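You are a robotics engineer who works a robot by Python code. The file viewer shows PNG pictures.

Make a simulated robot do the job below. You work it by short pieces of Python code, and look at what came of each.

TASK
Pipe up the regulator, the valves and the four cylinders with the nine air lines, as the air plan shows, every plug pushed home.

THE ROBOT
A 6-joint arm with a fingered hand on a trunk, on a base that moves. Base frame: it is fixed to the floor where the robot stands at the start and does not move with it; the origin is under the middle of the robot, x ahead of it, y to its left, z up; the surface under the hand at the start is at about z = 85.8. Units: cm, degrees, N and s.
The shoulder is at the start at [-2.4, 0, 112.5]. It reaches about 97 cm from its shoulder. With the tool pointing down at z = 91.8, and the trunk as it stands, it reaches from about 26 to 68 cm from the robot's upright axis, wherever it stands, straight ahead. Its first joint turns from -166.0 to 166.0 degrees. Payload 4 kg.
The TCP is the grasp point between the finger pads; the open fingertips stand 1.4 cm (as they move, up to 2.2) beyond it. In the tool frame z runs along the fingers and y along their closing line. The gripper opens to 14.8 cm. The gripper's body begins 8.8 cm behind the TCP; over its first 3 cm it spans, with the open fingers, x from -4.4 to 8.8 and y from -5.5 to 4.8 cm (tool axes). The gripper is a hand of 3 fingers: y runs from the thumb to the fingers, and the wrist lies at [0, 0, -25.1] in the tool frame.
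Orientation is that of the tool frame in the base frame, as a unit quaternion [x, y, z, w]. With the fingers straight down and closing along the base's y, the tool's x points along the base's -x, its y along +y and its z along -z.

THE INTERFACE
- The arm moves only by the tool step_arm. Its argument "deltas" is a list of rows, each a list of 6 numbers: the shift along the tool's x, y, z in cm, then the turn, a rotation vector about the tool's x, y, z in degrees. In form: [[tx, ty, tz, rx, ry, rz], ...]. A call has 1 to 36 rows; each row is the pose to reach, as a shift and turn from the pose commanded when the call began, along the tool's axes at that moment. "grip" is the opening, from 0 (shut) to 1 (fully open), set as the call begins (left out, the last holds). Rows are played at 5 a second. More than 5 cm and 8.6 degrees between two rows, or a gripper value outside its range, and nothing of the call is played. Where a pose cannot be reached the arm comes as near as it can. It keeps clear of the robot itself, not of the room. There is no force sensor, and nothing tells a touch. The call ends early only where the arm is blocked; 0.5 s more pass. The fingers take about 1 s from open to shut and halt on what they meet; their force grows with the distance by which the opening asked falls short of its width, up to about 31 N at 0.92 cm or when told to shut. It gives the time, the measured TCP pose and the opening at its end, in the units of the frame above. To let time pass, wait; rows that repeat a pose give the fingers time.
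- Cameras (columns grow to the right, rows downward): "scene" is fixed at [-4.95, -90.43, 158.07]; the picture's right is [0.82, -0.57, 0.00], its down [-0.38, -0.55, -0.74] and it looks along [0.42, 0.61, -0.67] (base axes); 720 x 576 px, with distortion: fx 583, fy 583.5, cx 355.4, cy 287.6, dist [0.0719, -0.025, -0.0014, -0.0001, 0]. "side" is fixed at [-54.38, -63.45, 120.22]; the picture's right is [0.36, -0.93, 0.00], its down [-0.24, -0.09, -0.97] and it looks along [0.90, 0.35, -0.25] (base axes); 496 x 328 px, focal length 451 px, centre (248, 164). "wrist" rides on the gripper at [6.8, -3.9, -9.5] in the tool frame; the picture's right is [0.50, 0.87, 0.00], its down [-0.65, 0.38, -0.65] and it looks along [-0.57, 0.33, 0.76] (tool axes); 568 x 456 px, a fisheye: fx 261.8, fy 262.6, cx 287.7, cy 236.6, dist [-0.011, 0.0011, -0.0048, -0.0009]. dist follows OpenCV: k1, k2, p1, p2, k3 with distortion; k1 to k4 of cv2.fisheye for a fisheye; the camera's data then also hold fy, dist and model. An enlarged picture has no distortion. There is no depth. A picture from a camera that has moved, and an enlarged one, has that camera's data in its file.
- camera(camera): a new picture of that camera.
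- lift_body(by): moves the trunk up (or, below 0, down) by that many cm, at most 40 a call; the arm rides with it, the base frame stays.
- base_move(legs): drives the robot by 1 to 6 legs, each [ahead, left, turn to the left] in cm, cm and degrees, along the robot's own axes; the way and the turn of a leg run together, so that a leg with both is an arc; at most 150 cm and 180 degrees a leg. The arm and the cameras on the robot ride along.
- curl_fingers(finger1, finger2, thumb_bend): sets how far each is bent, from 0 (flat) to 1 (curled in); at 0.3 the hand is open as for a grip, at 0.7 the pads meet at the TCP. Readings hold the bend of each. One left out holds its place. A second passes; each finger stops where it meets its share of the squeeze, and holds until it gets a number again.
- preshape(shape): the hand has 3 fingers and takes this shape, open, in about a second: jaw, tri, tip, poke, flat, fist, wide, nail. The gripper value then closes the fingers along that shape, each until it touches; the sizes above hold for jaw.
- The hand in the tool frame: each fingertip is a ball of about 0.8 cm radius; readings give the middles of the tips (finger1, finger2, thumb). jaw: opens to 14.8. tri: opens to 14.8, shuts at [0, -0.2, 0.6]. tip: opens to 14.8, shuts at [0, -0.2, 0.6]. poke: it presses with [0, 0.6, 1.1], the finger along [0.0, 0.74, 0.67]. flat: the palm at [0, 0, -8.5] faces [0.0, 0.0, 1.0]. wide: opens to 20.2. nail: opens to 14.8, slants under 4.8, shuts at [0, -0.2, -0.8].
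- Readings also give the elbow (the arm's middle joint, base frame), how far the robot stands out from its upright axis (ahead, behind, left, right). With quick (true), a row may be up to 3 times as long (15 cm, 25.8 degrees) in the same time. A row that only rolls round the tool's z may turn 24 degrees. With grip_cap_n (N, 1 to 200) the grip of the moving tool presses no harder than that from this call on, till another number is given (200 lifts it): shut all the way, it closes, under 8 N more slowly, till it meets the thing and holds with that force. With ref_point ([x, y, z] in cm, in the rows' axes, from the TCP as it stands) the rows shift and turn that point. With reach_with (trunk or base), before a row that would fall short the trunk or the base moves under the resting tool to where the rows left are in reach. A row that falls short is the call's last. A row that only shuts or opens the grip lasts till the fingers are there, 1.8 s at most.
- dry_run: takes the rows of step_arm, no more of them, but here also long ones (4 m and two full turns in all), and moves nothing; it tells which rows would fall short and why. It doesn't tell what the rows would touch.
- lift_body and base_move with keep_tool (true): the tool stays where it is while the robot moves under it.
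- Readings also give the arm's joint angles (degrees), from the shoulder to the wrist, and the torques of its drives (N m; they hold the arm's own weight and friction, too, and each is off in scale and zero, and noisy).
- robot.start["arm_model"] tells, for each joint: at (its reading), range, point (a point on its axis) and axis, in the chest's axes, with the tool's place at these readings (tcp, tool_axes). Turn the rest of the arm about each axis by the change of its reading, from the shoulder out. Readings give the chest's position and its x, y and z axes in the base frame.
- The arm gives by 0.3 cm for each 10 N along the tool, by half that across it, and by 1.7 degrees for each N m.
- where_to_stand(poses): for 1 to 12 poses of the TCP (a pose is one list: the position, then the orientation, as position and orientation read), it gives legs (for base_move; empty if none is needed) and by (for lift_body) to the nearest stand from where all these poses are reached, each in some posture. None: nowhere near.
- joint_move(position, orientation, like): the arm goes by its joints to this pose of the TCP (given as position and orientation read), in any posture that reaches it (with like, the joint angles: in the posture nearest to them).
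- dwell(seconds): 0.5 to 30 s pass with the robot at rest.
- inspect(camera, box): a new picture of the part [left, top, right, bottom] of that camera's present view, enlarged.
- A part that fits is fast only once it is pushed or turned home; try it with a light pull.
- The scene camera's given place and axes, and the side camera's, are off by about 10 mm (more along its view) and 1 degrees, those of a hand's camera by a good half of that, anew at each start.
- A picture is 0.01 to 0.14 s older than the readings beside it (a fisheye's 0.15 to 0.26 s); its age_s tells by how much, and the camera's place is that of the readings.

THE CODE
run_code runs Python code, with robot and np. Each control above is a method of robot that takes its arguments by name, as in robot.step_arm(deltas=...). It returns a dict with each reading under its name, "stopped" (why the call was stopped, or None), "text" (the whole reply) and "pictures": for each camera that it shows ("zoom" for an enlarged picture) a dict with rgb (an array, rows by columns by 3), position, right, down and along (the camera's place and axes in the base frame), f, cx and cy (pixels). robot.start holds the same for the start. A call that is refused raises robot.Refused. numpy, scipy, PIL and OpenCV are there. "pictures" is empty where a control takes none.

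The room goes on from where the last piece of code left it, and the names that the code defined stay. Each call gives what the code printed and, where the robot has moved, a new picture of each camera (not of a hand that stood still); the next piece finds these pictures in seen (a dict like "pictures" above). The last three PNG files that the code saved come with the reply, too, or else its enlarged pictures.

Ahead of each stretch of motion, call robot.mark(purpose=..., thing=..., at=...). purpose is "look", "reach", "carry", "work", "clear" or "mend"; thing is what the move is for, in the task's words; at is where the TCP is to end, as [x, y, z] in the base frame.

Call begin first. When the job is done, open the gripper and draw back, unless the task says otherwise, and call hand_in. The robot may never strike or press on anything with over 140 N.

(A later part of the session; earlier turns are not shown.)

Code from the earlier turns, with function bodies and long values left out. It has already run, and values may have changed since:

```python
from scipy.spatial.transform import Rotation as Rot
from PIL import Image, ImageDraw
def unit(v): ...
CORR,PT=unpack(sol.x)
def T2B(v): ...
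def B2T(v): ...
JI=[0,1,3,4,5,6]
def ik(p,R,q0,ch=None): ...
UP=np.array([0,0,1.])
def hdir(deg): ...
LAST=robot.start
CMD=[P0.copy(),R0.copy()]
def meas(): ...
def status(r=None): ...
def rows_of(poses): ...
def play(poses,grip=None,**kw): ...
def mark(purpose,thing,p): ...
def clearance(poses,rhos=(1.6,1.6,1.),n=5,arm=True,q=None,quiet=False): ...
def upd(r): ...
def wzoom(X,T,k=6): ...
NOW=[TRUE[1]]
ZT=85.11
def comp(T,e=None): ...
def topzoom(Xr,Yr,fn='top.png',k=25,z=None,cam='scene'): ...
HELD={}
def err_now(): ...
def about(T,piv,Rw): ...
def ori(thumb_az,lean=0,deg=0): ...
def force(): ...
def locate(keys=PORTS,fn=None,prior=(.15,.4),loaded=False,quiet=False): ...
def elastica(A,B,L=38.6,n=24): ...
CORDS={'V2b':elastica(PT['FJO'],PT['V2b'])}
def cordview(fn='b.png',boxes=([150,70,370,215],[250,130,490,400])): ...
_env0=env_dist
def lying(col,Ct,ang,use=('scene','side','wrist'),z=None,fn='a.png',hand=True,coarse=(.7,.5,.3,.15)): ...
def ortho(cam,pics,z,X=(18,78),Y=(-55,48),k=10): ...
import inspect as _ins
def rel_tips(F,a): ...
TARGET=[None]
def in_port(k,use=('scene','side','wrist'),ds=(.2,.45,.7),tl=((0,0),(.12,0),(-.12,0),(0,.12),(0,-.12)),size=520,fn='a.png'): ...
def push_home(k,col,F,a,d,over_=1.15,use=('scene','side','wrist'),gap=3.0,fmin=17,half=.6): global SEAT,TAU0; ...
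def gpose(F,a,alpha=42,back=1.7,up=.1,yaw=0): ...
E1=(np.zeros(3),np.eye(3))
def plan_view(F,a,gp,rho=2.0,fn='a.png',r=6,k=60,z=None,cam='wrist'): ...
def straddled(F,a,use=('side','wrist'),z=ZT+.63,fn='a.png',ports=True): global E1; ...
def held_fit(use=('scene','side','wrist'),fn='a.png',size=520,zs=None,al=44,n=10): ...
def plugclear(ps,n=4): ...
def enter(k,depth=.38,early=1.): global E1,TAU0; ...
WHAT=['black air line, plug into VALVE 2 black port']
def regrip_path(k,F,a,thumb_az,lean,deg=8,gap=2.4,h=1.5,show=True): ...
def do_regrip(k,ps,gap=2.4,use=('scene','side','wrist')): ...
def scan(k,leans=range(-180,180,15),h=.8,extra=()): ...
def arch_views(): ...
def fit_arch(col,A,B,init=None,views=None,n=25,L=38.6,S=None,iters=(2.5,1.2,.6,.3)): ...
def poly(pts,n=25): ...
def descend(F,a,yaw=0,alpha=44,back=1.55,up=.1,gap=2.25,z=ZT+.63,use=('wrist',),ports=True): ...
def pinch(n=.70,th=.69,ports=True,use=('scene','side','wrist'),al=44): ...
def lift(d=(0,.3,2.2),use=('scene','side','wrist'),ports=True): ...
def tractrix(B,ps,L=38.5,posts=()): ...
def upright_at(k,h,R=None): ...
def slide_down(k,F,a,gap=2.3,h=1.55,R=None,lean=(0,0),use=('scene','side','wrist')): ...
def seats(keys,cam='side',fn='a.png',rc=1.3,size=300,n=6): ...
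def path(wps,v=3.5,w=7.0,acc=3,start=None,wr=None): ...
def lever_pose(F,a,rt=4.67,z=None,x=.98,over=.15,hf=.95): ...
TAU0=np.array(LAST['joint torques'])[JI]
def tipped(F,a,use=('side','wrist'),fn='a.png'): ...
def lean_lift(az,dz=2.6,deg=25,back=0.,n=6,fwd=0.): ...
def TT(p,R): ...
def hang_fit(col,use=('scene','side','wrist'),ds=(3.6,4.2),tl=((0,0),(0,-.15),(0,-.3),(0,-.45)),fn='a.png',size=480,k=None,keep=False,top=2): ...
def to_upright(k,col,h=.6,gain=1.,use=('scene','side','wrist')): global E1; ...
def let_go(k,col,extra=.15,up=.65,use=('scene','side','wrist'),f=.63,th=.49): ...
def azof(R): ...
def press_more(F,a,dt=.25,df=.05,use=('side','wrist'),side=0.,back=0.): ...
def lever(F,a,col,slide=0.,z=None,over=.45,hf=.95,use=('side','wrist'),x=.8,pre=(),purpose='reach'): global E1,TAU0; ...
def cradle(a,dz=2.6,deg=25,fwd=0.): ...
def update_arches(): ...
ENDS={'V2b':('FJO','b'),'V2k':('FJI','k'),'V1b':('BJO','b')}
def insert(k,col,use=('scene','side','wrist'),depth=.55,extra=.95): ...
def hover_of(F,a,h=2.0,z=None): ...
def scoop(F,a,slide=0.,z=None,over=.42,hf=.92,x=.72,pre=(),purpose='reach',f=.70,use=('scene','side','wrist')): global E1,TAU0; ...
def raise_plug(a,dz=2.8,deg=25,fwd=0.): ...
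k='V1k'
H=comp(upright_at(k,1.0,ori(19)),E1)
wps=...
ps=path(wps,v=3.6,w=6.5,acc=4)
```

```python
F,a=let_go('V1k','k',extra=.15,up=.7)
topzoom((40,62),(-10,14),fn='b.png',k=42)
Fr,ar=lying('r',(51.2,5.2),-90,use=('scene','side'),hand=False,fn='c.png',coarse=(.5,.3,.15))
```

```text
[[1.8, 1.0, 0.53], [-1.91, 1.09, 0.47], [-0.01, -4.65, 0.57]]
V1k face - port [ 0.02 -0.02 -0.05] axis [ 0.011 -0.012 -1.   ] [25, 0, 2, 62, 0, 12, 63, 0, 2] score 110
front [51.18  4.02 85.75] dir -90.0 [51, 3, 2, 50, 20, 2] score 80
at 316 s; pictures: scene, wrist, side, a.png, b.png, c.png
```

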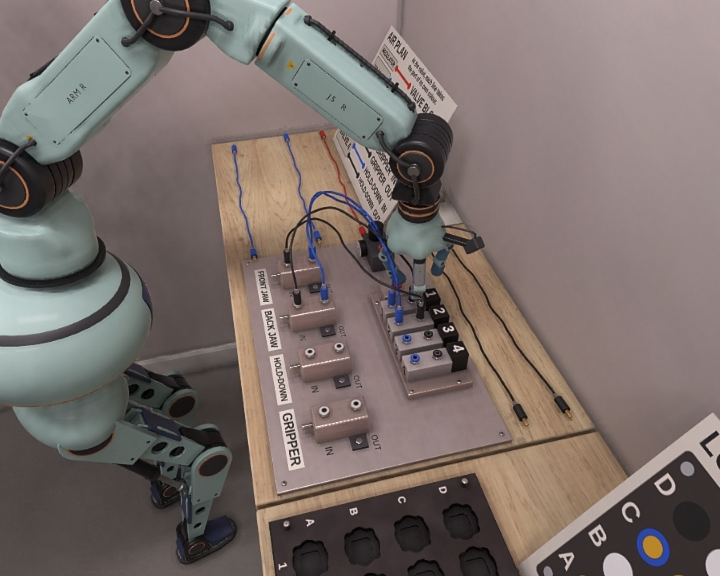

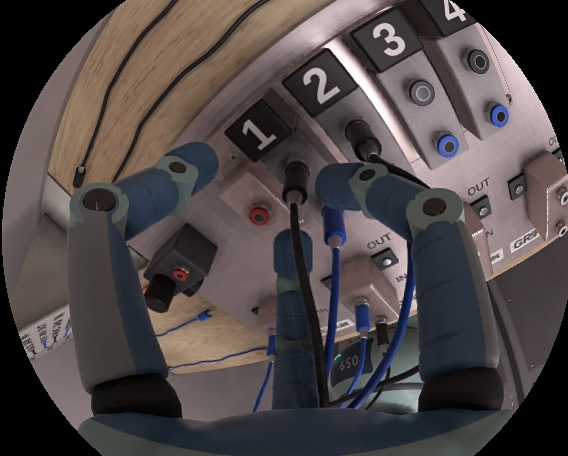

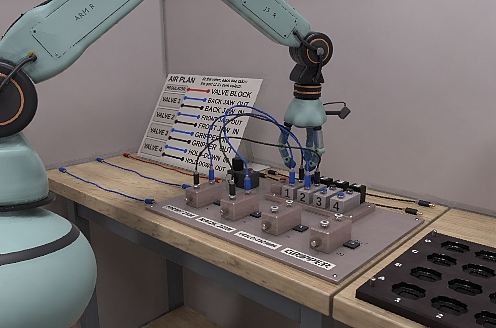

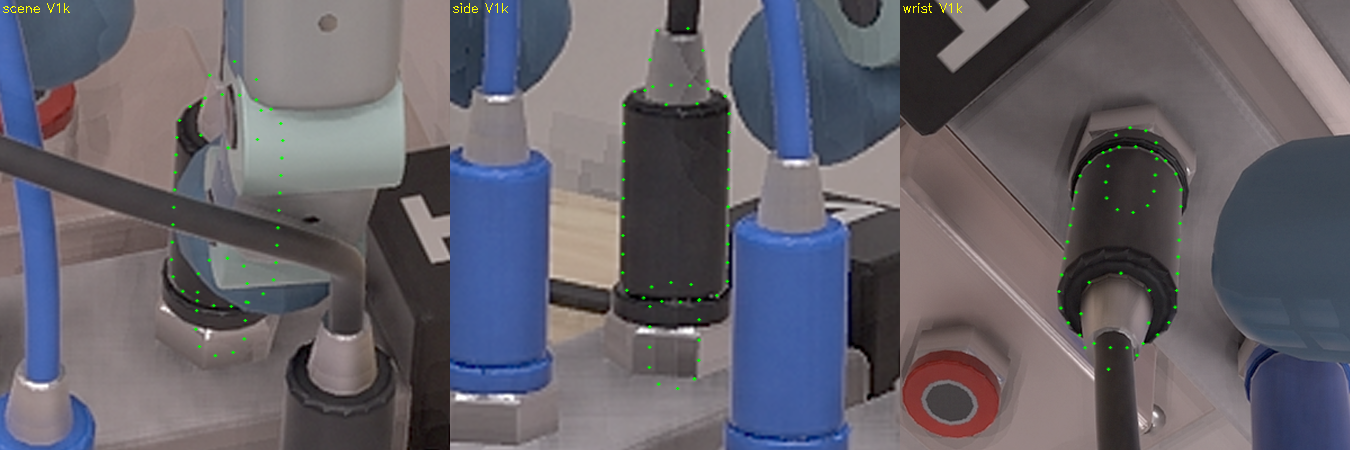

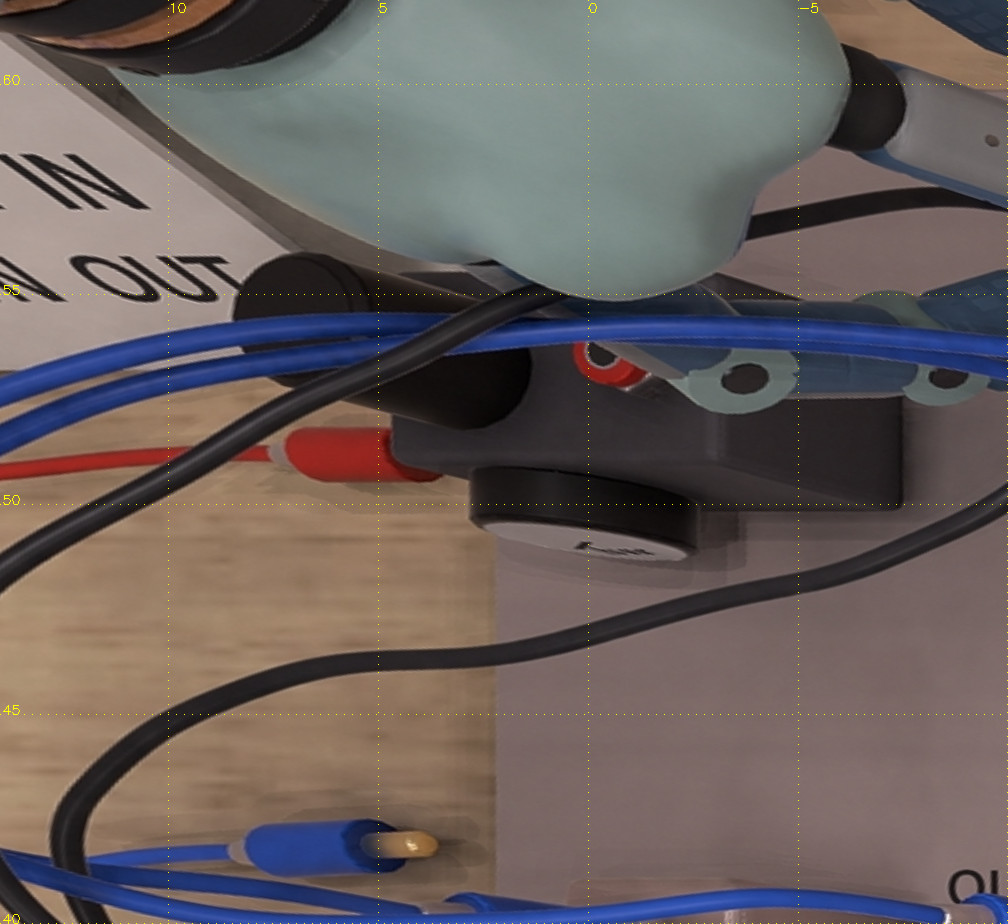

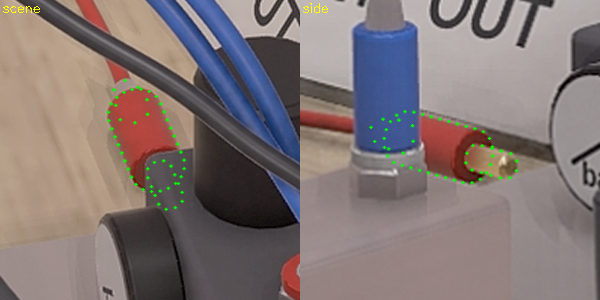

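```python
src=_ins.getsource(_env0).replace('(X[:,0]-52)','(X[:,0]-53.35)').replace('def env_dist','def _env0').replace("np.array([0,2,0])-Y,Y-np.array([3,44,30])","np.array([0,2.6,0])-Y,Y-np.array([3,45.5,30])"); exec(src,globals())
CORDS['V1k']=elastica(PT['BJI'],PT['V1k']); ENDS['V1k']=('BJI','k')
def tweak(T,F,a,x,z,roll,yaw):
    ah=unit(a*[1,1,0]); piv=np.array([*(F+ah*x)[:2],(ZT if z is None else z)+1.15]); return about(T,piv,Rot.from_rotvec(UP*np.radians(yaw)).as_matrix()@Rot.from_rotvec(ah*np.radians(roll)).as_matrix())
def hover_of(F,a,h=2.0,z=None,roll=0,yaw=0): p,R=tweak(lever_pose(F,a,rt=4.68,z=z,x=.75,over=.35,hf=.95),F,a,.75,z,roll,yaw); return (p+[0,0,h+.35],R)
for roll,yaw in((0,0),(6,0),(6,4),(6,6),(9,5),(-6,-4)):
    T_=hover_of(Fr,ar,h=-.4,roll=roll,yaw=yaw); b,_=clearance([T_],(2.07,2.2,4.65),arm=False,quiet=True); tp=B2T(T_[0]+np.array(LAST['fingertips'])@T_[1].T)
    print(roll,yaw,sorted([(v[0],kk,v[1]) for kk,v in b.items()])[:4],tp.round(2).tolist())
```

```text
0 0 [(-0.66, 'plan', 'f1_4'), (0.08, 'table', 'f1_0'), (0.55, 'board', 'f2_0'), (1.71, 'reg', 'f2_7')] [[49.38, 8.95, 86.06], [53.09, 9.04, 86.12], [51.19, 3.3, 86.21]]
6 0 [(-0.36, 'plan', 'f1_4'), (-0.1, 'table', 'f0_0'), (0.55, 'board', 'f2_0'), (1.7, 'reg', 'f2_7')] [[49.4, 8.95, 85.88], [53.09, 9.04, 86.32], [51.19, 3.3, 86.21]]
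6 4 [(-0.1, 'table', 'f0_0'), (0.06, 'plan', 'f1_4'), (0.55, 'board', 'f2_0'), (1.67, 'reg', 'f2_7')] [[49.01, 8.81, 85.88], [52.68, 9.16, 86.32], [51.19, 3.3, 86.21]]
6 6 [(-0.1, 'table', 'f0_0'), (0.27, 'plan', 'f1_4'), (0.55, 'board', 'f2_0'), (1.66, 'reg', 'f2_7')] [[48.82, 8.73, 85.88], [52.47, 9.21, 86.32], [51.19, 3.3, 86.21]]
9 5 [(-0.2, 'table', 'f0_0'), (0.32, 'plan', 'f1_4'), (0.55, 'board', 'f2_0'), (1.64, 'reg', 'f2_7')] [[48.94, 8.77, 85.78], [52.57, 9.19, 86.42], [51.19, 3.3, 86.21]]
-6 -4 [(-1.34, 'plan', 'f1_4'), (-0.12, 'table', 'f1_0'), (0.55, 'board', 'f2_0'), (1.67, 'reg', 'f2_7')] [[49.77, 9.06, 86.25], [53.47, 8.9, 85.92], [51.2, 3.3, 86.21]]
at 316 s; pictures: none, as the robot has not moved
```

```python
Hh=hover_of(Fr,ar,h=2.2,roll=6,yaw=6)
wps=[TT((56.3,-20,97.2),CMD[1]),TT((59.5,-17,102),ori(35)),TT((58,-10,105),ori(95)),TT((52.5,-1,104),ori(165)),TT((49.8,6,98),ori(230)),TT((50.2,8,92.5),ori(268,180,5)),Hh]
ps=path(wps,v=4.5,w=8.3,acc=3); b,q=clearance(ps,(2.07,2.2,4.65),n=9)
```

```text
36 rows; clear: [(-1.01, 'cordV1b', 'f1_11', 0), (-0.83, 'cordV1k', 'palm', 0), (-0.79, 'cordV2k', 'f0_5', 0), (-0.13, 'cordV2b', 'palm', 0), (0.2, 'plugV2k', 'f0_3', 0), (0.74, 'plugV1k', 'f1_0', 0), (1.52, 'plan', 'f1_4', 35), (1.72, 'plugV1b', 'f1_1', 0), (2.1, 'knob', 'f2_8', 35)]
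   ik err 0.00 qmin [ 11.  23.   0.  63.  -2.  32. -84.] qmax [ 44.  41.   0. 102.  13.  71. 133.] max step 8.0 end [ 11.  32.   0. 102.  -2.  32. -84.]
at 316 s; pictures: none, as the robot has not moved
```

```python
WHAT[0]='first plug of the red line, for the regulator'; mark('reach',WHAT[0],Hh[0])
r=play(ps+[Hh]*2); status(); TARGET[0]=None; locate()
Fr,ar=lying('r',B2T(Fr-ar*1.2)[:2],-90,use=('side','wrist'),fn='a.png',coarse=(.2,.15)); rel_tips(Fr,ar)
p=wzoom(Fr-ar*3+T2B([1.5,0,0]),NOW[0],2.5); im=ortho('wrist',[p],ZT,X=(46,58),Y=(0,14),k=70); Image.fromarray(im).save('b.png')
update_arches(); cordview('c.png')
```

```text
t 324.4 stopped None TCP(table) [50.57  7.88 89.38] err [-0.08 -0.06  0.16] [-0.05 -0.27  0.22] gap 4.48 bend [0.63, 0.63, 0.49]
   tips [[1.8, 1.0, 0.53], [-1.91, 1.09, 0.47], [-0.01, -4.65, 0.57]] q [10.6, 31.8, 0.0, 102.8, -2.0, 31.9, -83.9] tau [-0.31, -20.0, -0.31, -3.62, 0.01, -0.1, 0.01]
located by 1 ports: true-cmd [-0.11 -0.02  0.12] [-0.14 -0.16  0.08] res 0.0
front [51.24  4.   85.75] dir -90.1 [50, 20, 1, 63, 37, 14] score 122
tips along [-4.69 -5.19  0.73] side [ 2.54 -1.11  0.16] up [2.84 3.3  3.2 ] z [88.59 89.04 88.94]
at 324 s; pictures: scene, wrist, side, a.png, b.png, c.png
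```

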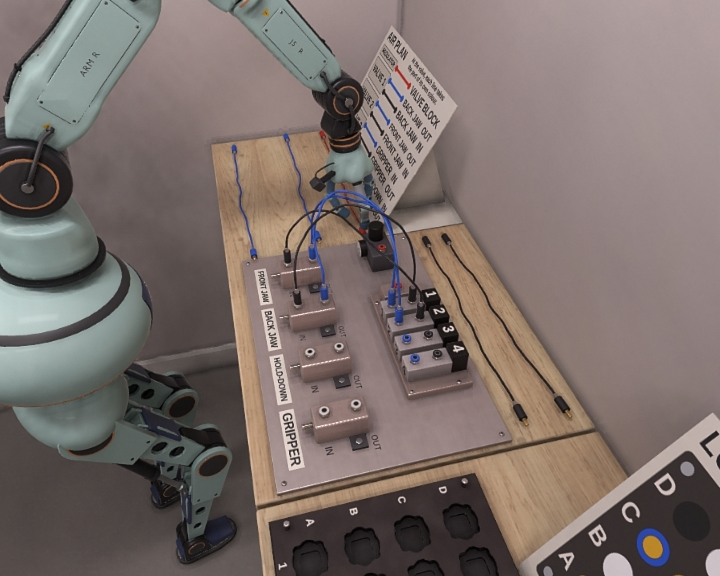

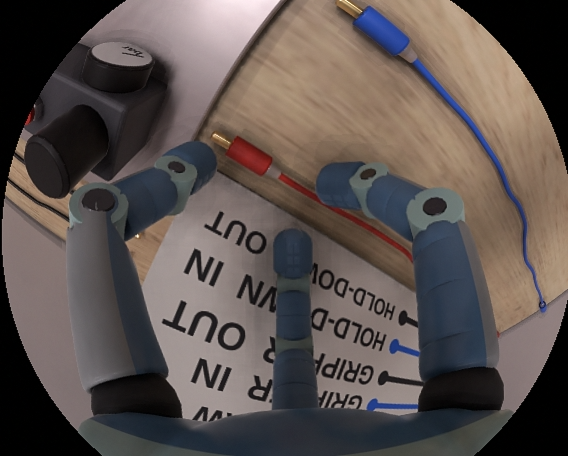

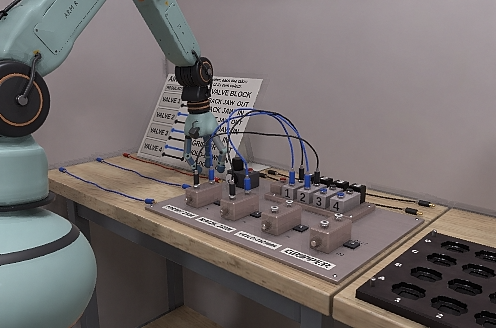

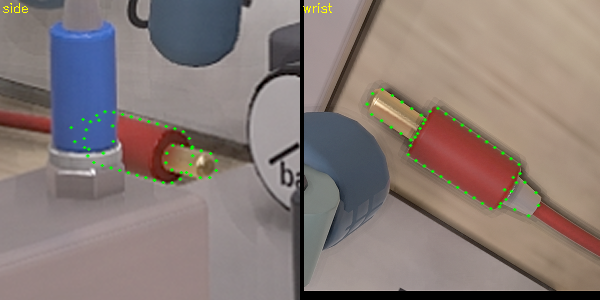

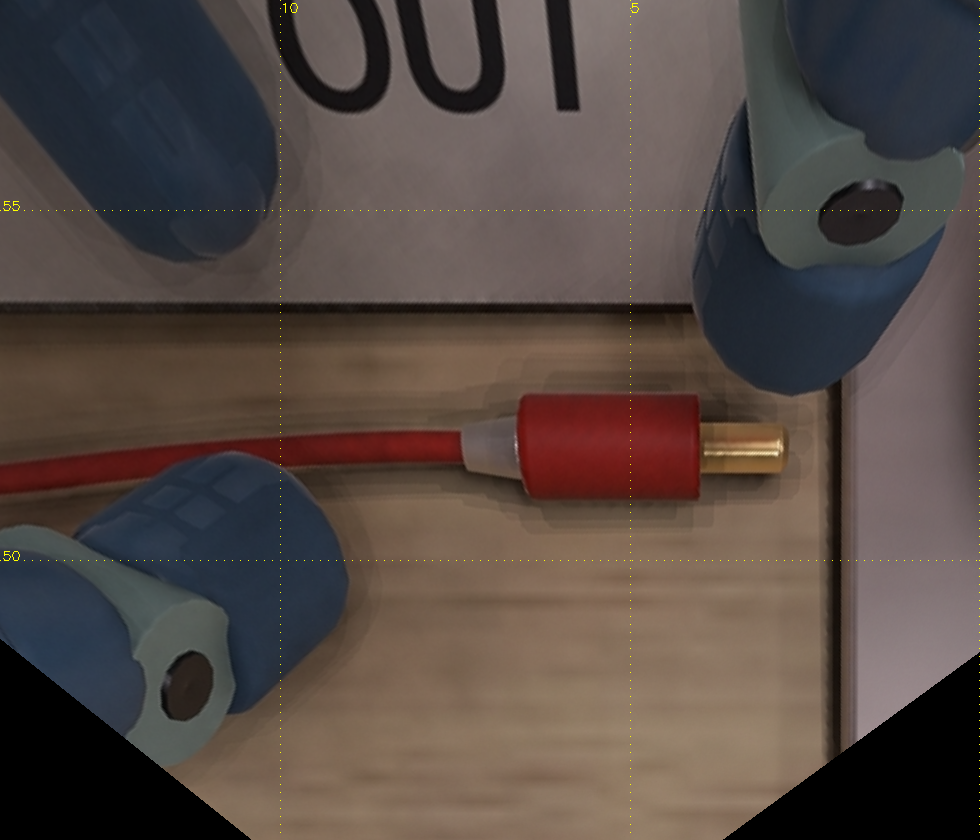

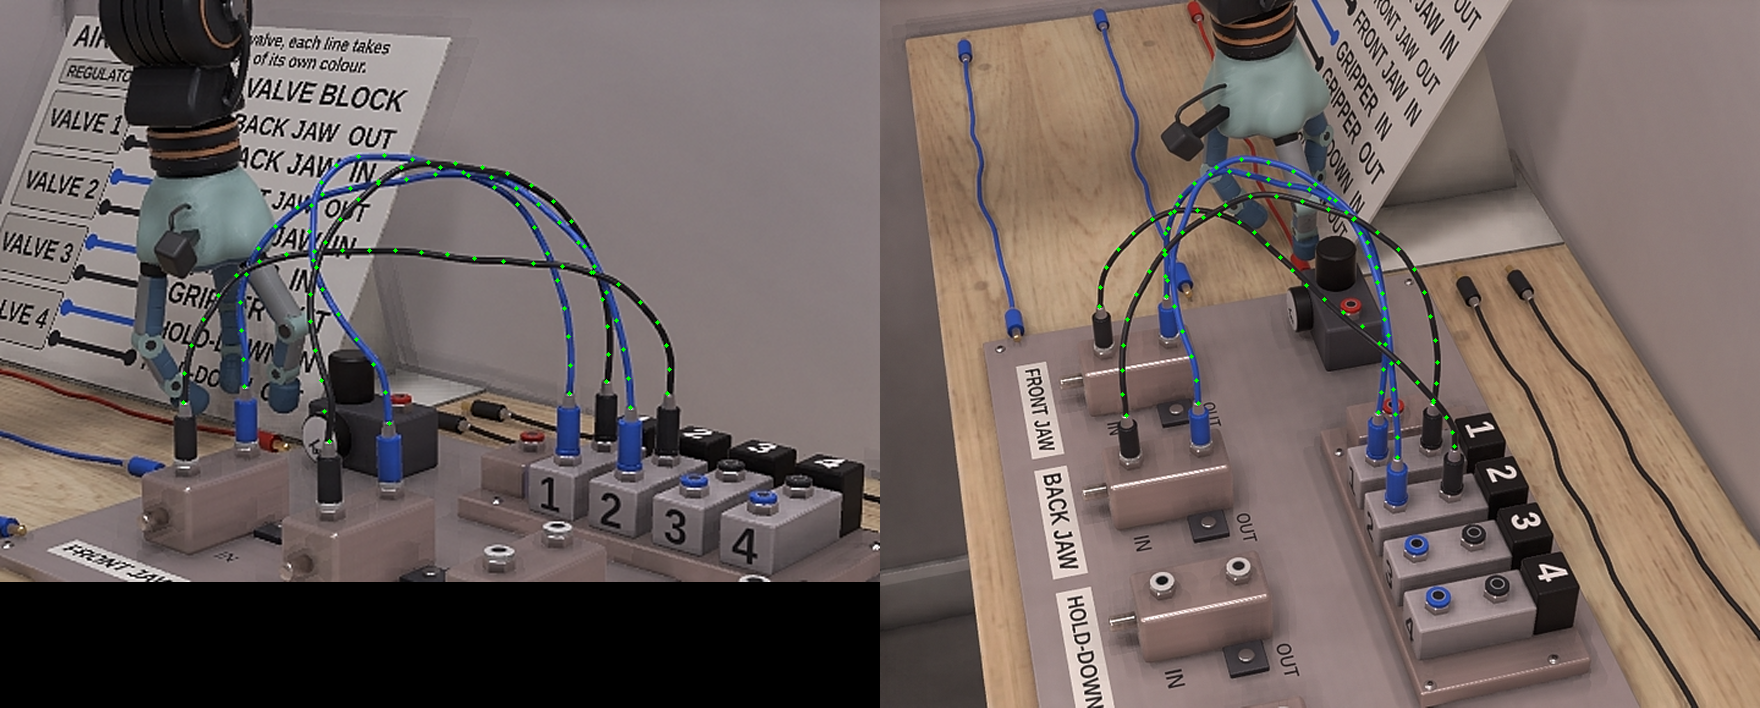

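```python
def scoop(F,a,slide=0.,z=None,over=.42,hf=.92,x=.72,pre=(),purpose='reach',f=.70,use=('scene','side','wrist'),roll=0,yaw=0):
    global E1,TAU0
    E1=err_now(); th=LAST['fingertips'][2]; rt=-th[1]; ah=unit(a*[1,1,0]); TAU0=np.array(LAST['joint torques'])[JI]
    def LP(s,o):
        p,R=tweak(lever_pose(F-ah*s,a,rt=rt,z=z,x=x,over=over,hf=hf),F-ah*s,a,x,z,roll,yaw); return comp((p+[0,0,over-o]-R[:,0]*th[0]*.6-R[:,2]*(th[2]-.6)*.5,R),E1)
    g0=LP(0,-.1); up=(g0[0]+[0,0,.35],g0[1]); ps=path(list(pre)+[up,g0],v=1.2,w=5,acc=1.5)
    ps+=[LP(slide*t,o) for t,o in([(.15,-.03),(.45,.0),(.75,.12),(.95,over-.1),(1,over)] if slide else [(0,over*.45),(0,over)])]
    mark(purpose,WHAT[0],ps[-1][0]); r0=robot.step_arm(deltas=rows_of(ps)); r1=robot.curl_fingers(finger1=f,finger2=f)
    assert not r0['stopped'],r0['text']; CMD[0],CMD[1]=ps[-1][0].copy(),ps[-1][1].copy(); print('pressed',r0['fingertips']); upd(r1); print('force',force(),LAST['fingertips']); TARGET[0]=None
    m=meas(); NOW[0]=((m[0]+CMD[0]+E1[0])/2*[1,1,0]+m[0]*[0,0,1],E1[1]@CMD[1]); return tipped(F-ah*slide,a,use)
F,a=scoop(Fr,ar,roll=6,yaw=5,hf=1.02,over=.38,use=('side','wrist'))
```

```text
pressed [[1.8, 1.0, 0.53], [-1.68, 1.0, 0.65], [-0.01, -4.65, 0.57]]
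force [ 0.3 -0.7  2.5] [[0.73, 0.38, 0.54], [-0.98, 0.42, 0.9], [-0.01, -4.65, 0.57]]
  67 [39, 8, 0, 59, 5, 16] [51.05  4.03 85.83] pitch 11.1
tips along [-4.09 -4.31  0.69] side [ 1.07 -0.65 -0.3 ] up [-0.46 -0.69  0.59] z [86.16 85.98 86.28]
at 328 s; pictures: scene, wrist, side, a.png
```

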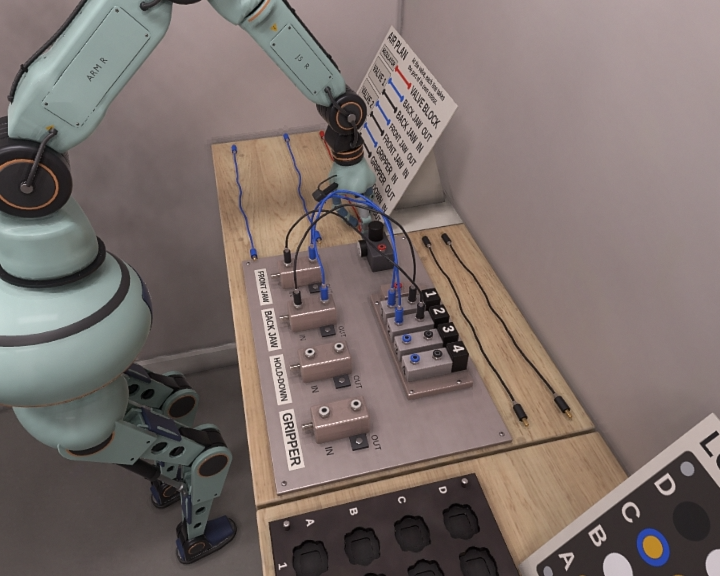

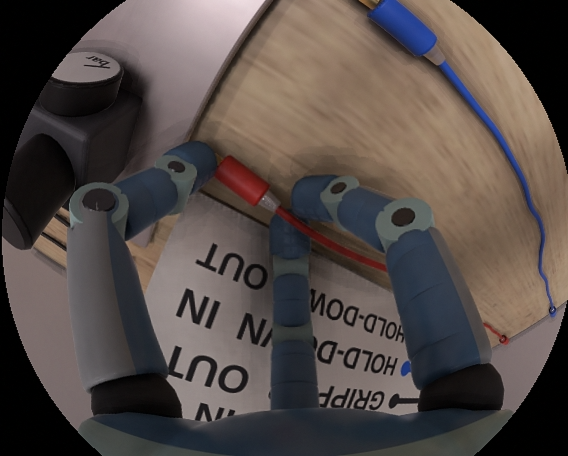

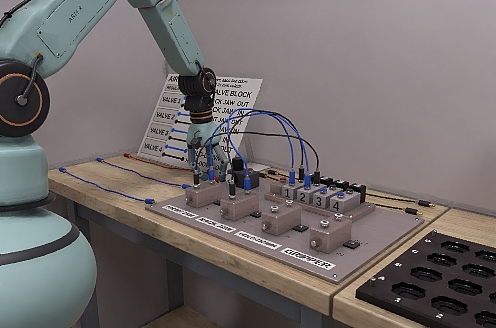

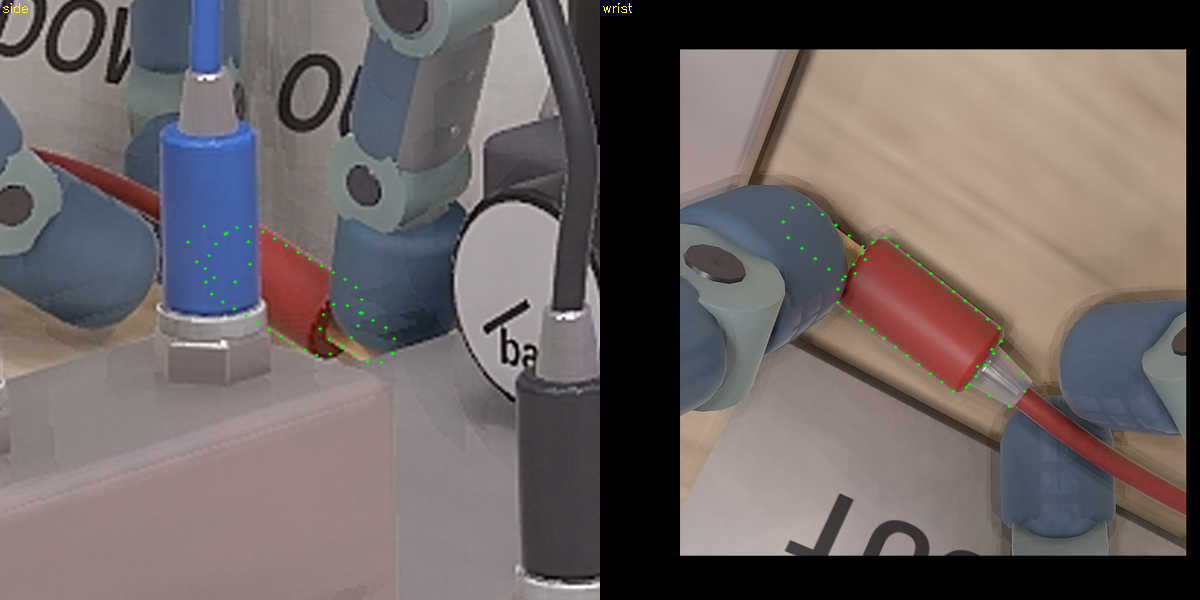

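```python
clearance(lean_lift(-86,2.8,25),(.9,.9,4.6),n=4); raise_plug(hdir(-86),deg=28)
```

```text
6 rows; clear: [(0.31, 'table', 'f0_0', 0), (0.66, 'board', 'f2_0', 0), (0.71, 'plan', 'f1_4', 0), (1.67, 'reg', 'f2_7', 0)]
   ik err 0.00 qmin [ -0.  35.   0.  97. -37.  30. -85.] qmax [ 11.  37.   0. 102.   0.  47. -47.] max step 12.0 end [ -0.  37.   0.  97. -37.  47. -47.]
[[0.73, 0.38, 0.54], [-0.98, 0.42, 0.9], [-0.01, -4.65, 0.57]] [-1.2, 37.5, 0.0, 96.3, -40.0, 49.1, -44.5]
at 329 s; pictures: scene, wrist, side, a.png
```

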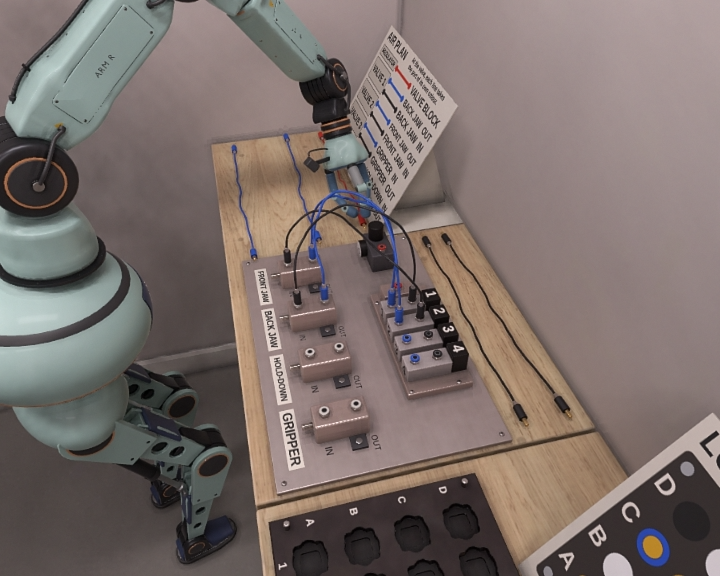

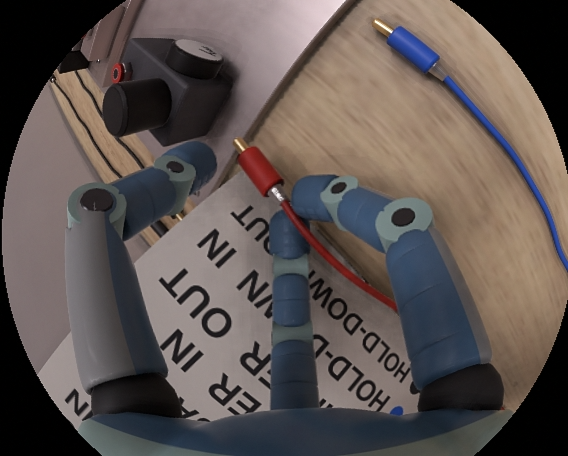

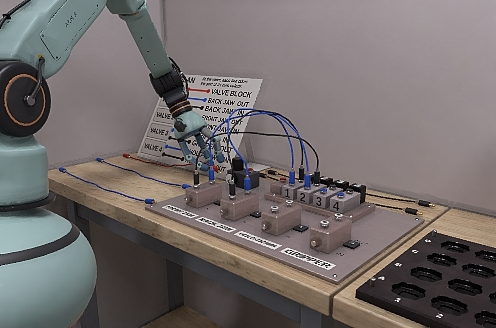

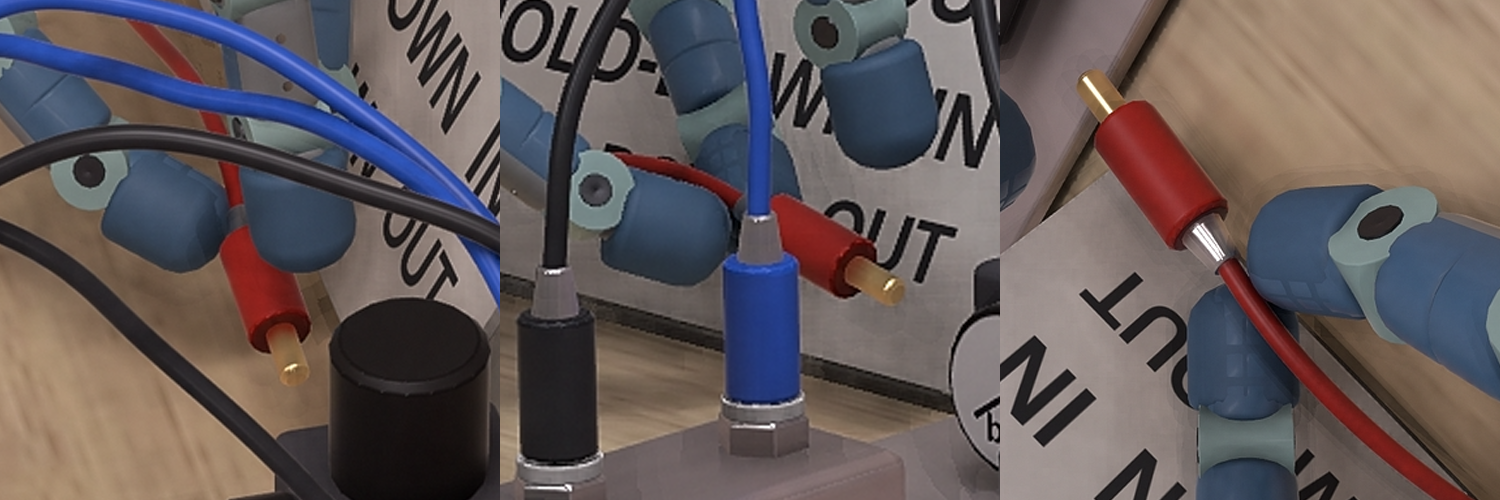

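```python
r=upd(robot.curl_fingers(thumb_bend=.705)); print(LAST['fingertips']); NOW[0]=(CMD[0]+E1[0],E1[1]@CMD[1])
F,a=hang_fit('r',ds=(3.6,4.1),tl=((0,0),(0,-.2),(0,-.4)),size=400)
HELD.update(F=np.array([0.1,-.7,4.4]),a=unit(np.array([0,-.24,.97])),col='r'); k='REG'; q=np.array([25,31,0,90,7,53,-140.])
for az in(-25,-35,-45,-60,-90):
    T_=upright_at(k,-1.2,ori(az)); b,q_=clearance([T_],(.8,.8,.8),quiet=True,q=q); print(az,q_[JI].round(0),round(ik(*T_,q)[1],2),sorted([(v[0],kk,v[1]) for kk,v in b.items()])[:4])
H=comp(upright_at(k,1.0,ori(-36)),E1)
wps=[TT((48.5,7,94.5),ori(-80,100,18)),TT((46.8,2,98.3),ori(-62,100,4)),TT((48.5,-4,98.6),ori(-44,-40,7)),H]
ps=path(wps,v=2.8,w=6.5,acc=4); b,q=clearance(ps,(.9,.9,.9),n=6); plugclear(ps,5); print(tractrix((51,45),ps))
```

```text
[[0.68, 0.54, 0.57], [-1.0, 0.47, 0.75], [-0.04, -0.67, 0.6]]
  102 [60, 34, 0, 39, 31, 3, 27, 17, 0] tip [51.63  4.78 85.55] axis [ 0.134 -0.666 -0.734] F [-0.07 -0.56  4.08] [ 0.02 -0.24  0.97]
  91 [61, 33, 0, 39, 26, 4, 19, 12, 0] tip [51.7   5.09 85.37] axis [ 0.147 -0.547 -0.824] F [-0.14 -0.39  4.07] [-0.   -0.09  1.  ]
-25 [  30.   40.   78.    8.   70. -167.] 0.0 [(1.02, 'knob', 'f1_1'), (2.51, 'cordV1k', 'cam'), (2.86, 'portREG', 'f2_0'), (3.39, 'cordV1b', 'cam')]
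-35 [  31.   39.   79.   10.   69. -160.] 0.0 [(1.07, 'cordV1k', 'cam'), (1.07, 'knob', 'f1_1'), (1.65, 'cordV1b', 'cam'), (2.45, 'cordV2b', 'cam')]
-45 [  32.   38.   80.   13.   67. -152.] 0.0 [(-0.03, 'cordV1b', 'cam'), (0.06, 'cordV1k', 'cam'), (0.86, 'cordV2b', 'cam'), (1.15, 'knob', 'f1_1')]
-60 [  33.   37.   83.   16.   64. -140.] 0.0 [(-1.3, 'cordV1b', 'cam'), (-0.55, 'cordV2b', 'cam'), (0.01, 'cordV1k', 'cam'), (1.33, 'knob', 'f1_1')]
-90 [  34.   33.   91.   22.   55. -117.] 0.0 [(-1.17, 'cordV2b', 'cam'), (-0.75, 'cordV1b', 'cam'), (0.18, 'cordV2k', 'cam'), (0.86, 'cordV1k', 'cam')]
15 rows; clear: [(-0.31, 'cordV1b', 'cam', 10), (0.18, 'cordV2b', 'cam', 11), (0.9, 'cordV1k', 'cam', 11), (1.93, 'plan', 'f1_4', 0), (2.76, 'knob', 'f1_0', 14), (3.18, 'table', 'f0_0', 0)]
   ik err 0.00 qmin [  -1.   21.    0.   78.  -39.   46. -158.] qmax [ 31.  38.   0. 105.  11.  71. -45.] max step 13.0 end [  31.   38.    0.   78.   11.   71. -158.]
   plug: [(0.42, 'table'), (0.97, 'portREG'), (1.82, 'reg'), (1.89, 'knob'), (1.95, 'plan')]
[49.8 27.5]
at 331 s; pictures: scene, wrist, side, a.png
```

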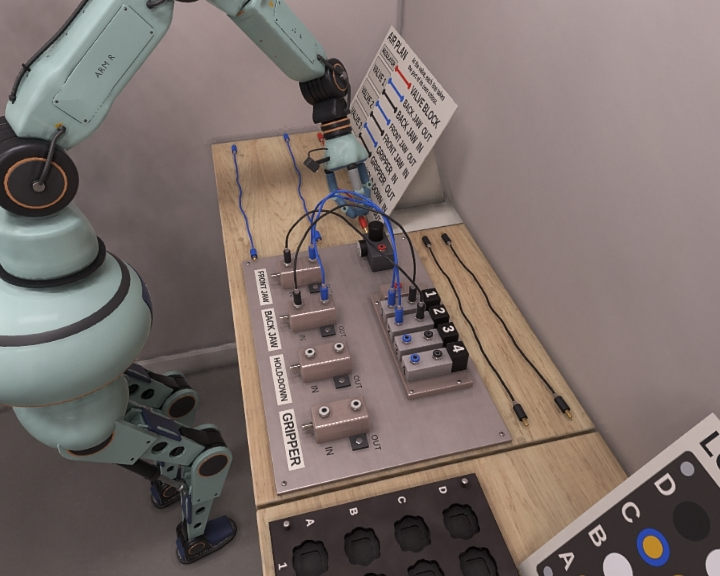

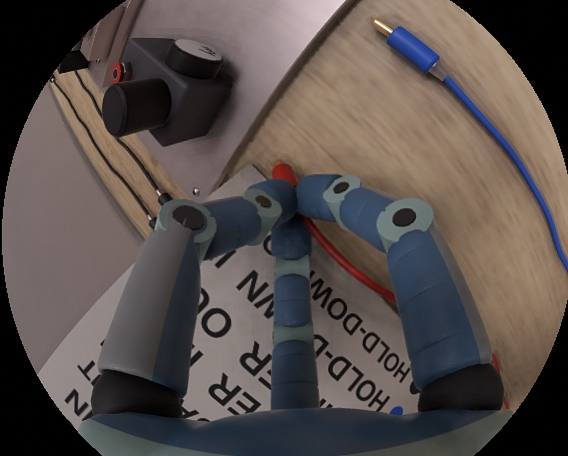

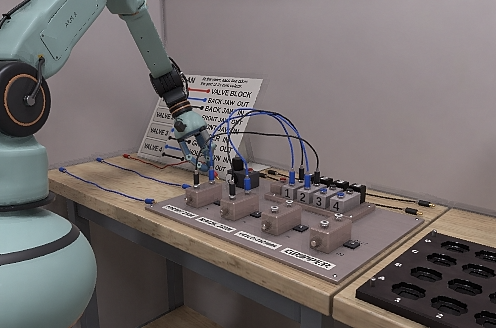

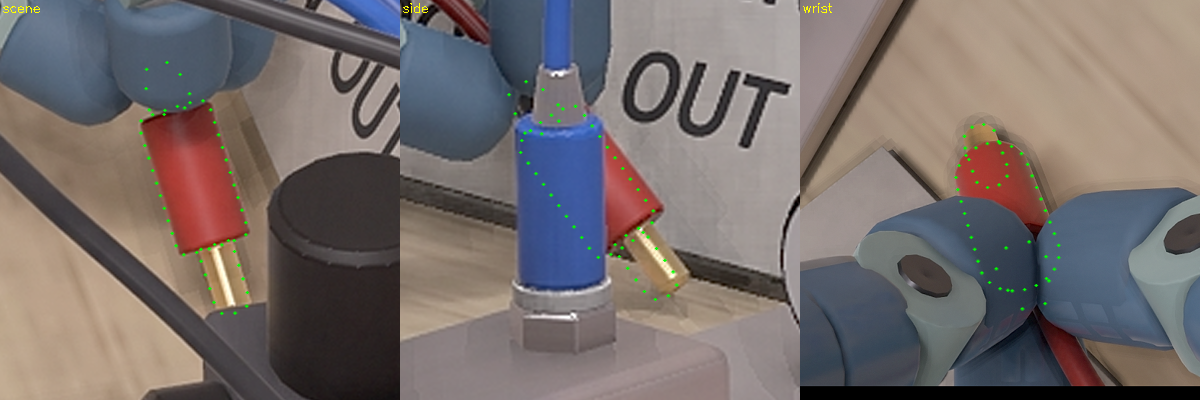

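```python
H=comp(upright_at(k,1.0,ori(-32)),E1)
wps=[TT((48.3,7.2,94.5),ori(-77,100,18)),TT((46.8,3,99),ori(-54,100,4)),TT((48.8,-3.3,99.6),ori(-36,-35,8)),H]
ps=path(wps,v=2.8,w=6.8,acc=4); b,q=clearance(ps,(.9,.9,.9),n=5); plugclear(ps,4)
WHAT[0]='first plug of the red line, into the regulator'; mark('carry',WHAT[0],H[0])
r=play(ps+[H]*3,grip=0,grip_cap_n=7.5); status(); TARGET[0]=k; locate()
F,a=hang_fit('r',k=k,ds=(3.6,4.1),tl=((0,0),(0,-.15),(0,-.3),(0,-.45)))
```

```text
16 rows; clear: [(1.25, 'cordV1b', 'cam', 10), (1.67, 'cordV2b', 'cam', 12), (1.89, 'cordV1k', 'cam', 13), (1.92, 'plan', 'f1_4', 0), (2.75, 'knob', 'f1_0', 15)]
   ik err 0.00 qmin [  -1.   20.    0.   77.  -39.   47. -162.] qmax [ 30.  38.   0. 104.  10.  72. -46.] max step 12.0 end [  30.   38.    0.   77.   10.   72. -162.]
   plug: [(0.4, 'table'), (0.97, 'portREG'), (1.44, 'knob'), (1.82, 'reg')]
t 335.2 stopped None TCP(table) [52.21 -6.67 97.45] err [-0.15 -0.06  0.09] [-0.22 -0.39 -0.04] gap 0.0 bend [0.7, 0.69, 0.7]
   tips [[0.84, 0.15, 0.61], [-0.58, 0.22, 0.78], [-0.02, -0.36, 0.63]] q [30.4, 37.6, 0.0, 77.6, 9.6, 71.2, -161.5] tau [0.42, -22.57, 0.11, -4.52, 0.07, 0.15, -0.04]
   target hole 0.70 [287.8 306.2] 
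located by 1 ports: true-cmd [-0.15  0.01  0.13] [-0.1  -0.14  0.07] res 0.0
  148 [47, 26, 0, 58, 29, 3, 34, 22, 0] tip [ 0.92 -0.53  1.37] axis [ 0.312 -0.16  -0.936] F [ 0.1  -1.31  3.96] [-0.03 -0.57  0.82]
  146 [46, 26, 0, 58, 29, 3, 34, 22, 0] tip [ 0.92 -0.53  1.36] axis [ 0.31  -0.162 -0.937] F [ 0.1  -1.31  3.97] [-0.03 -0.56  0.83]
at 335 s; pictures: scene, wrist, side, a.png
```

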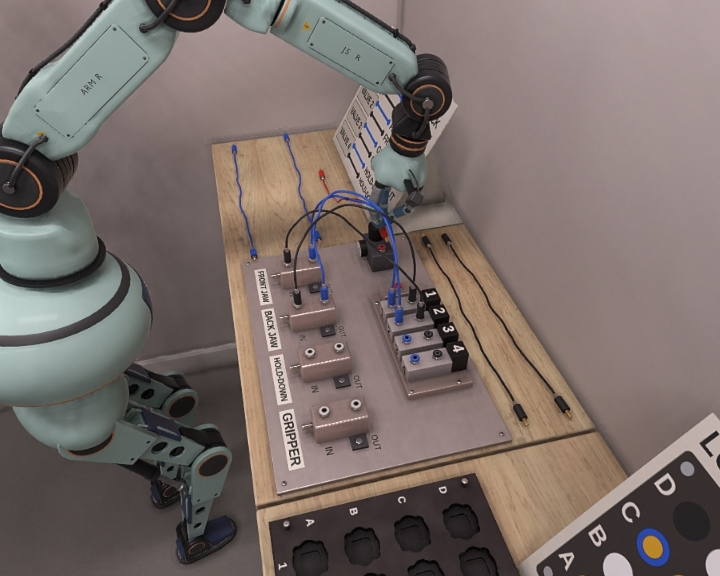

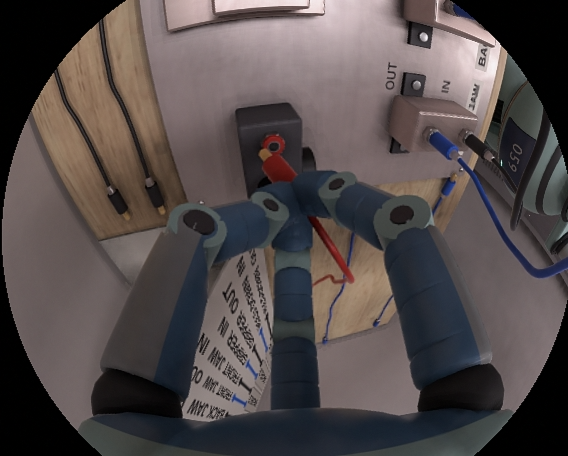

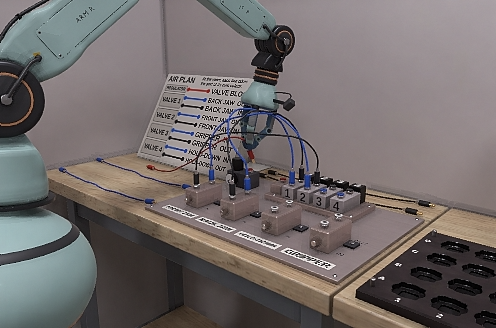

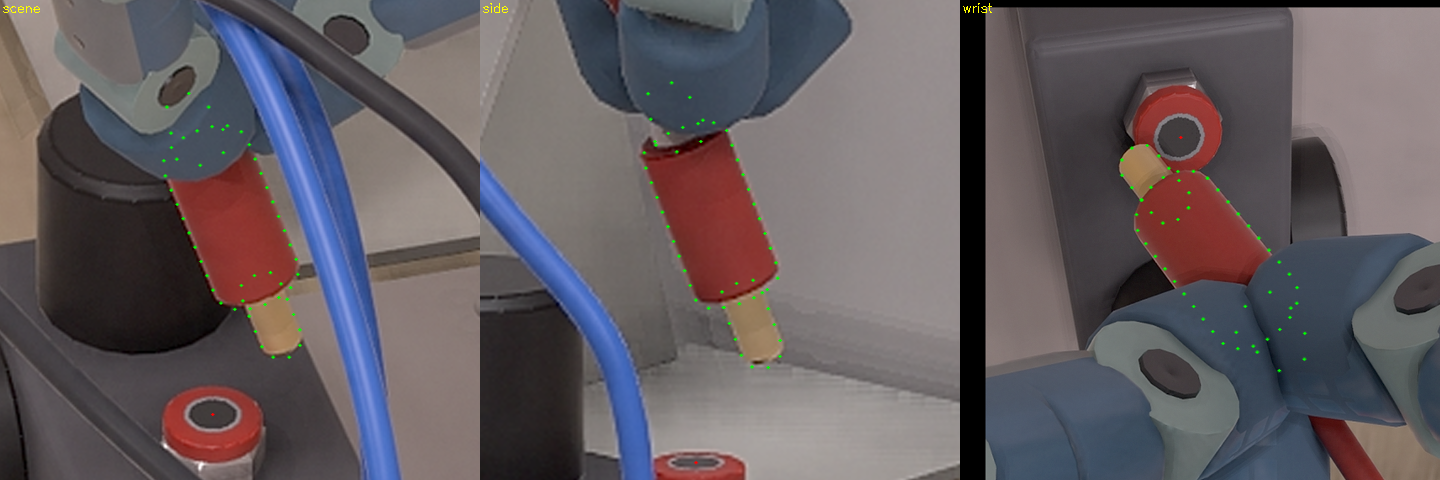

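```python
q=np.array(LAST['joint angles'])
for yaw in(0,-8,-15):
    R_=Rot.from_rotvec(UP*np.radians(yaw)).as_matrix()@CMD[1]; T_=upright_at(k,-1.2,R_); b,q_=clearance([T_],(.8,.8,.8),quiet=True,q=q); print(yaw,q_[JI].round(0),round(ik(*T_,q)[1],2),sorted([(v[0],kk,v[1]) for kk,v in b.items()])[:5])
```

```text
0 [  32.   58.   48.   14.  101. -161.] 0.0 [(0.96, 'wall', 'forearm'), (1.24, 'knob', 'f1_1'), (2.34, 'portREG', 'f2_0'), (2.8, 'cordV1k', 'cam'), (3.1, 'reg', 'f2_0')]
-8 [  34.   56.   52.   17.   98. -156.] 0.0 [(1.08, 'cordV1k', 'cam'), (1.39, 'knob', 'f1_1'), (2.11, 'wall', 'forearm'), (2.34, 'portREG', 'f2_0'), (3.1, 'reg', 'f2_0')]
-15 [  36.   55.   56.   20.   95. -152.] 0.0 [(-0.32, 'cordV1k', 'cam'), (1.53, 'knob', 'f1_1'), (1.73, 'cordV1b', 'cam'), (2.34, 'portREG', 'f2_0'), (3.1, 'reg', 'f2_0')]
at 335 s; pictures: none, as the robot has not moved
```

```python
def to_upright(k,col,h=.6,gain=1.,use=('scene','side','wrist'),yaw=0):
    global E1
    E1=err_now(); Fw,aw=HELD['Fw'],HELD['aw']; tip=Fw+aw*1.19; rv=np.cross(aw,-UP); rv=unit(rv)*np.arccos(-aw[2])*gain
    p,R=about((CMD[0],CMD[1]),tip,Rot.from_rotvec(UP*np.radians(yaw)).as_matrix()@Rot.from_rotvec(rv).as_matrix()); g=(p+PT[k]+[0,0,h]-tip,R); ps=path([g],v=1.5,w=6,acc=2); clearance(ps,(.9,.9,.9),n=4)
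    mark('carry',WHAT[0],g[0]); play(ps+[g]*3); TARGET[0]=k; locate(); return hang_fit(col,use=use,k=k,keep=True)
F,a=to_upright(k,'r',h=.6,gain=.95,yaw=-4)
```

```text
6 rows; clear: [(1.74, 'wall', 'forearm', 5), (1.96, 'cordV1k', 'cam', 1), (2.37, 'knob', 'f1_0', 5), (2.76, 'cordV1b', 'cam', 0)]
   ik err 0.00 qmin [  31.   39.    0.   51.   10.   73. -162.] qmax [  33.   55.    0.   76.   15.   99. -159.] max step 7.0 end [  33.   55.    0.   51.   15.   99. -159.]
   target hole 0.69 [290.9 309.6] [289.1 310.5]
located by 1 ports: true-cmd [-0.16  0.05  0.09] [-0.08 -0.1   0.07] res 0.0
  160 [42, 24, 0, 59, 31, 4, 35, 22, 0] tip [-0.03 -0.03  0.57] axis [ 0.009 -0.023 -1.   ] F [ 0.14 -1.33  3.88] [-0.01 -0.57  0.82]
  153 [43, 24, 0, 59, 31, 4, 35, 22, 0] tip [-0.04 -0.03  0.57] axis [ 0.006 -0.024 -1.   ] F [ 0.14 -1.33  3.88] [-0.01 -0.57  0.82]
at 337 s; pictures: scene, wrist, side, a.png
```

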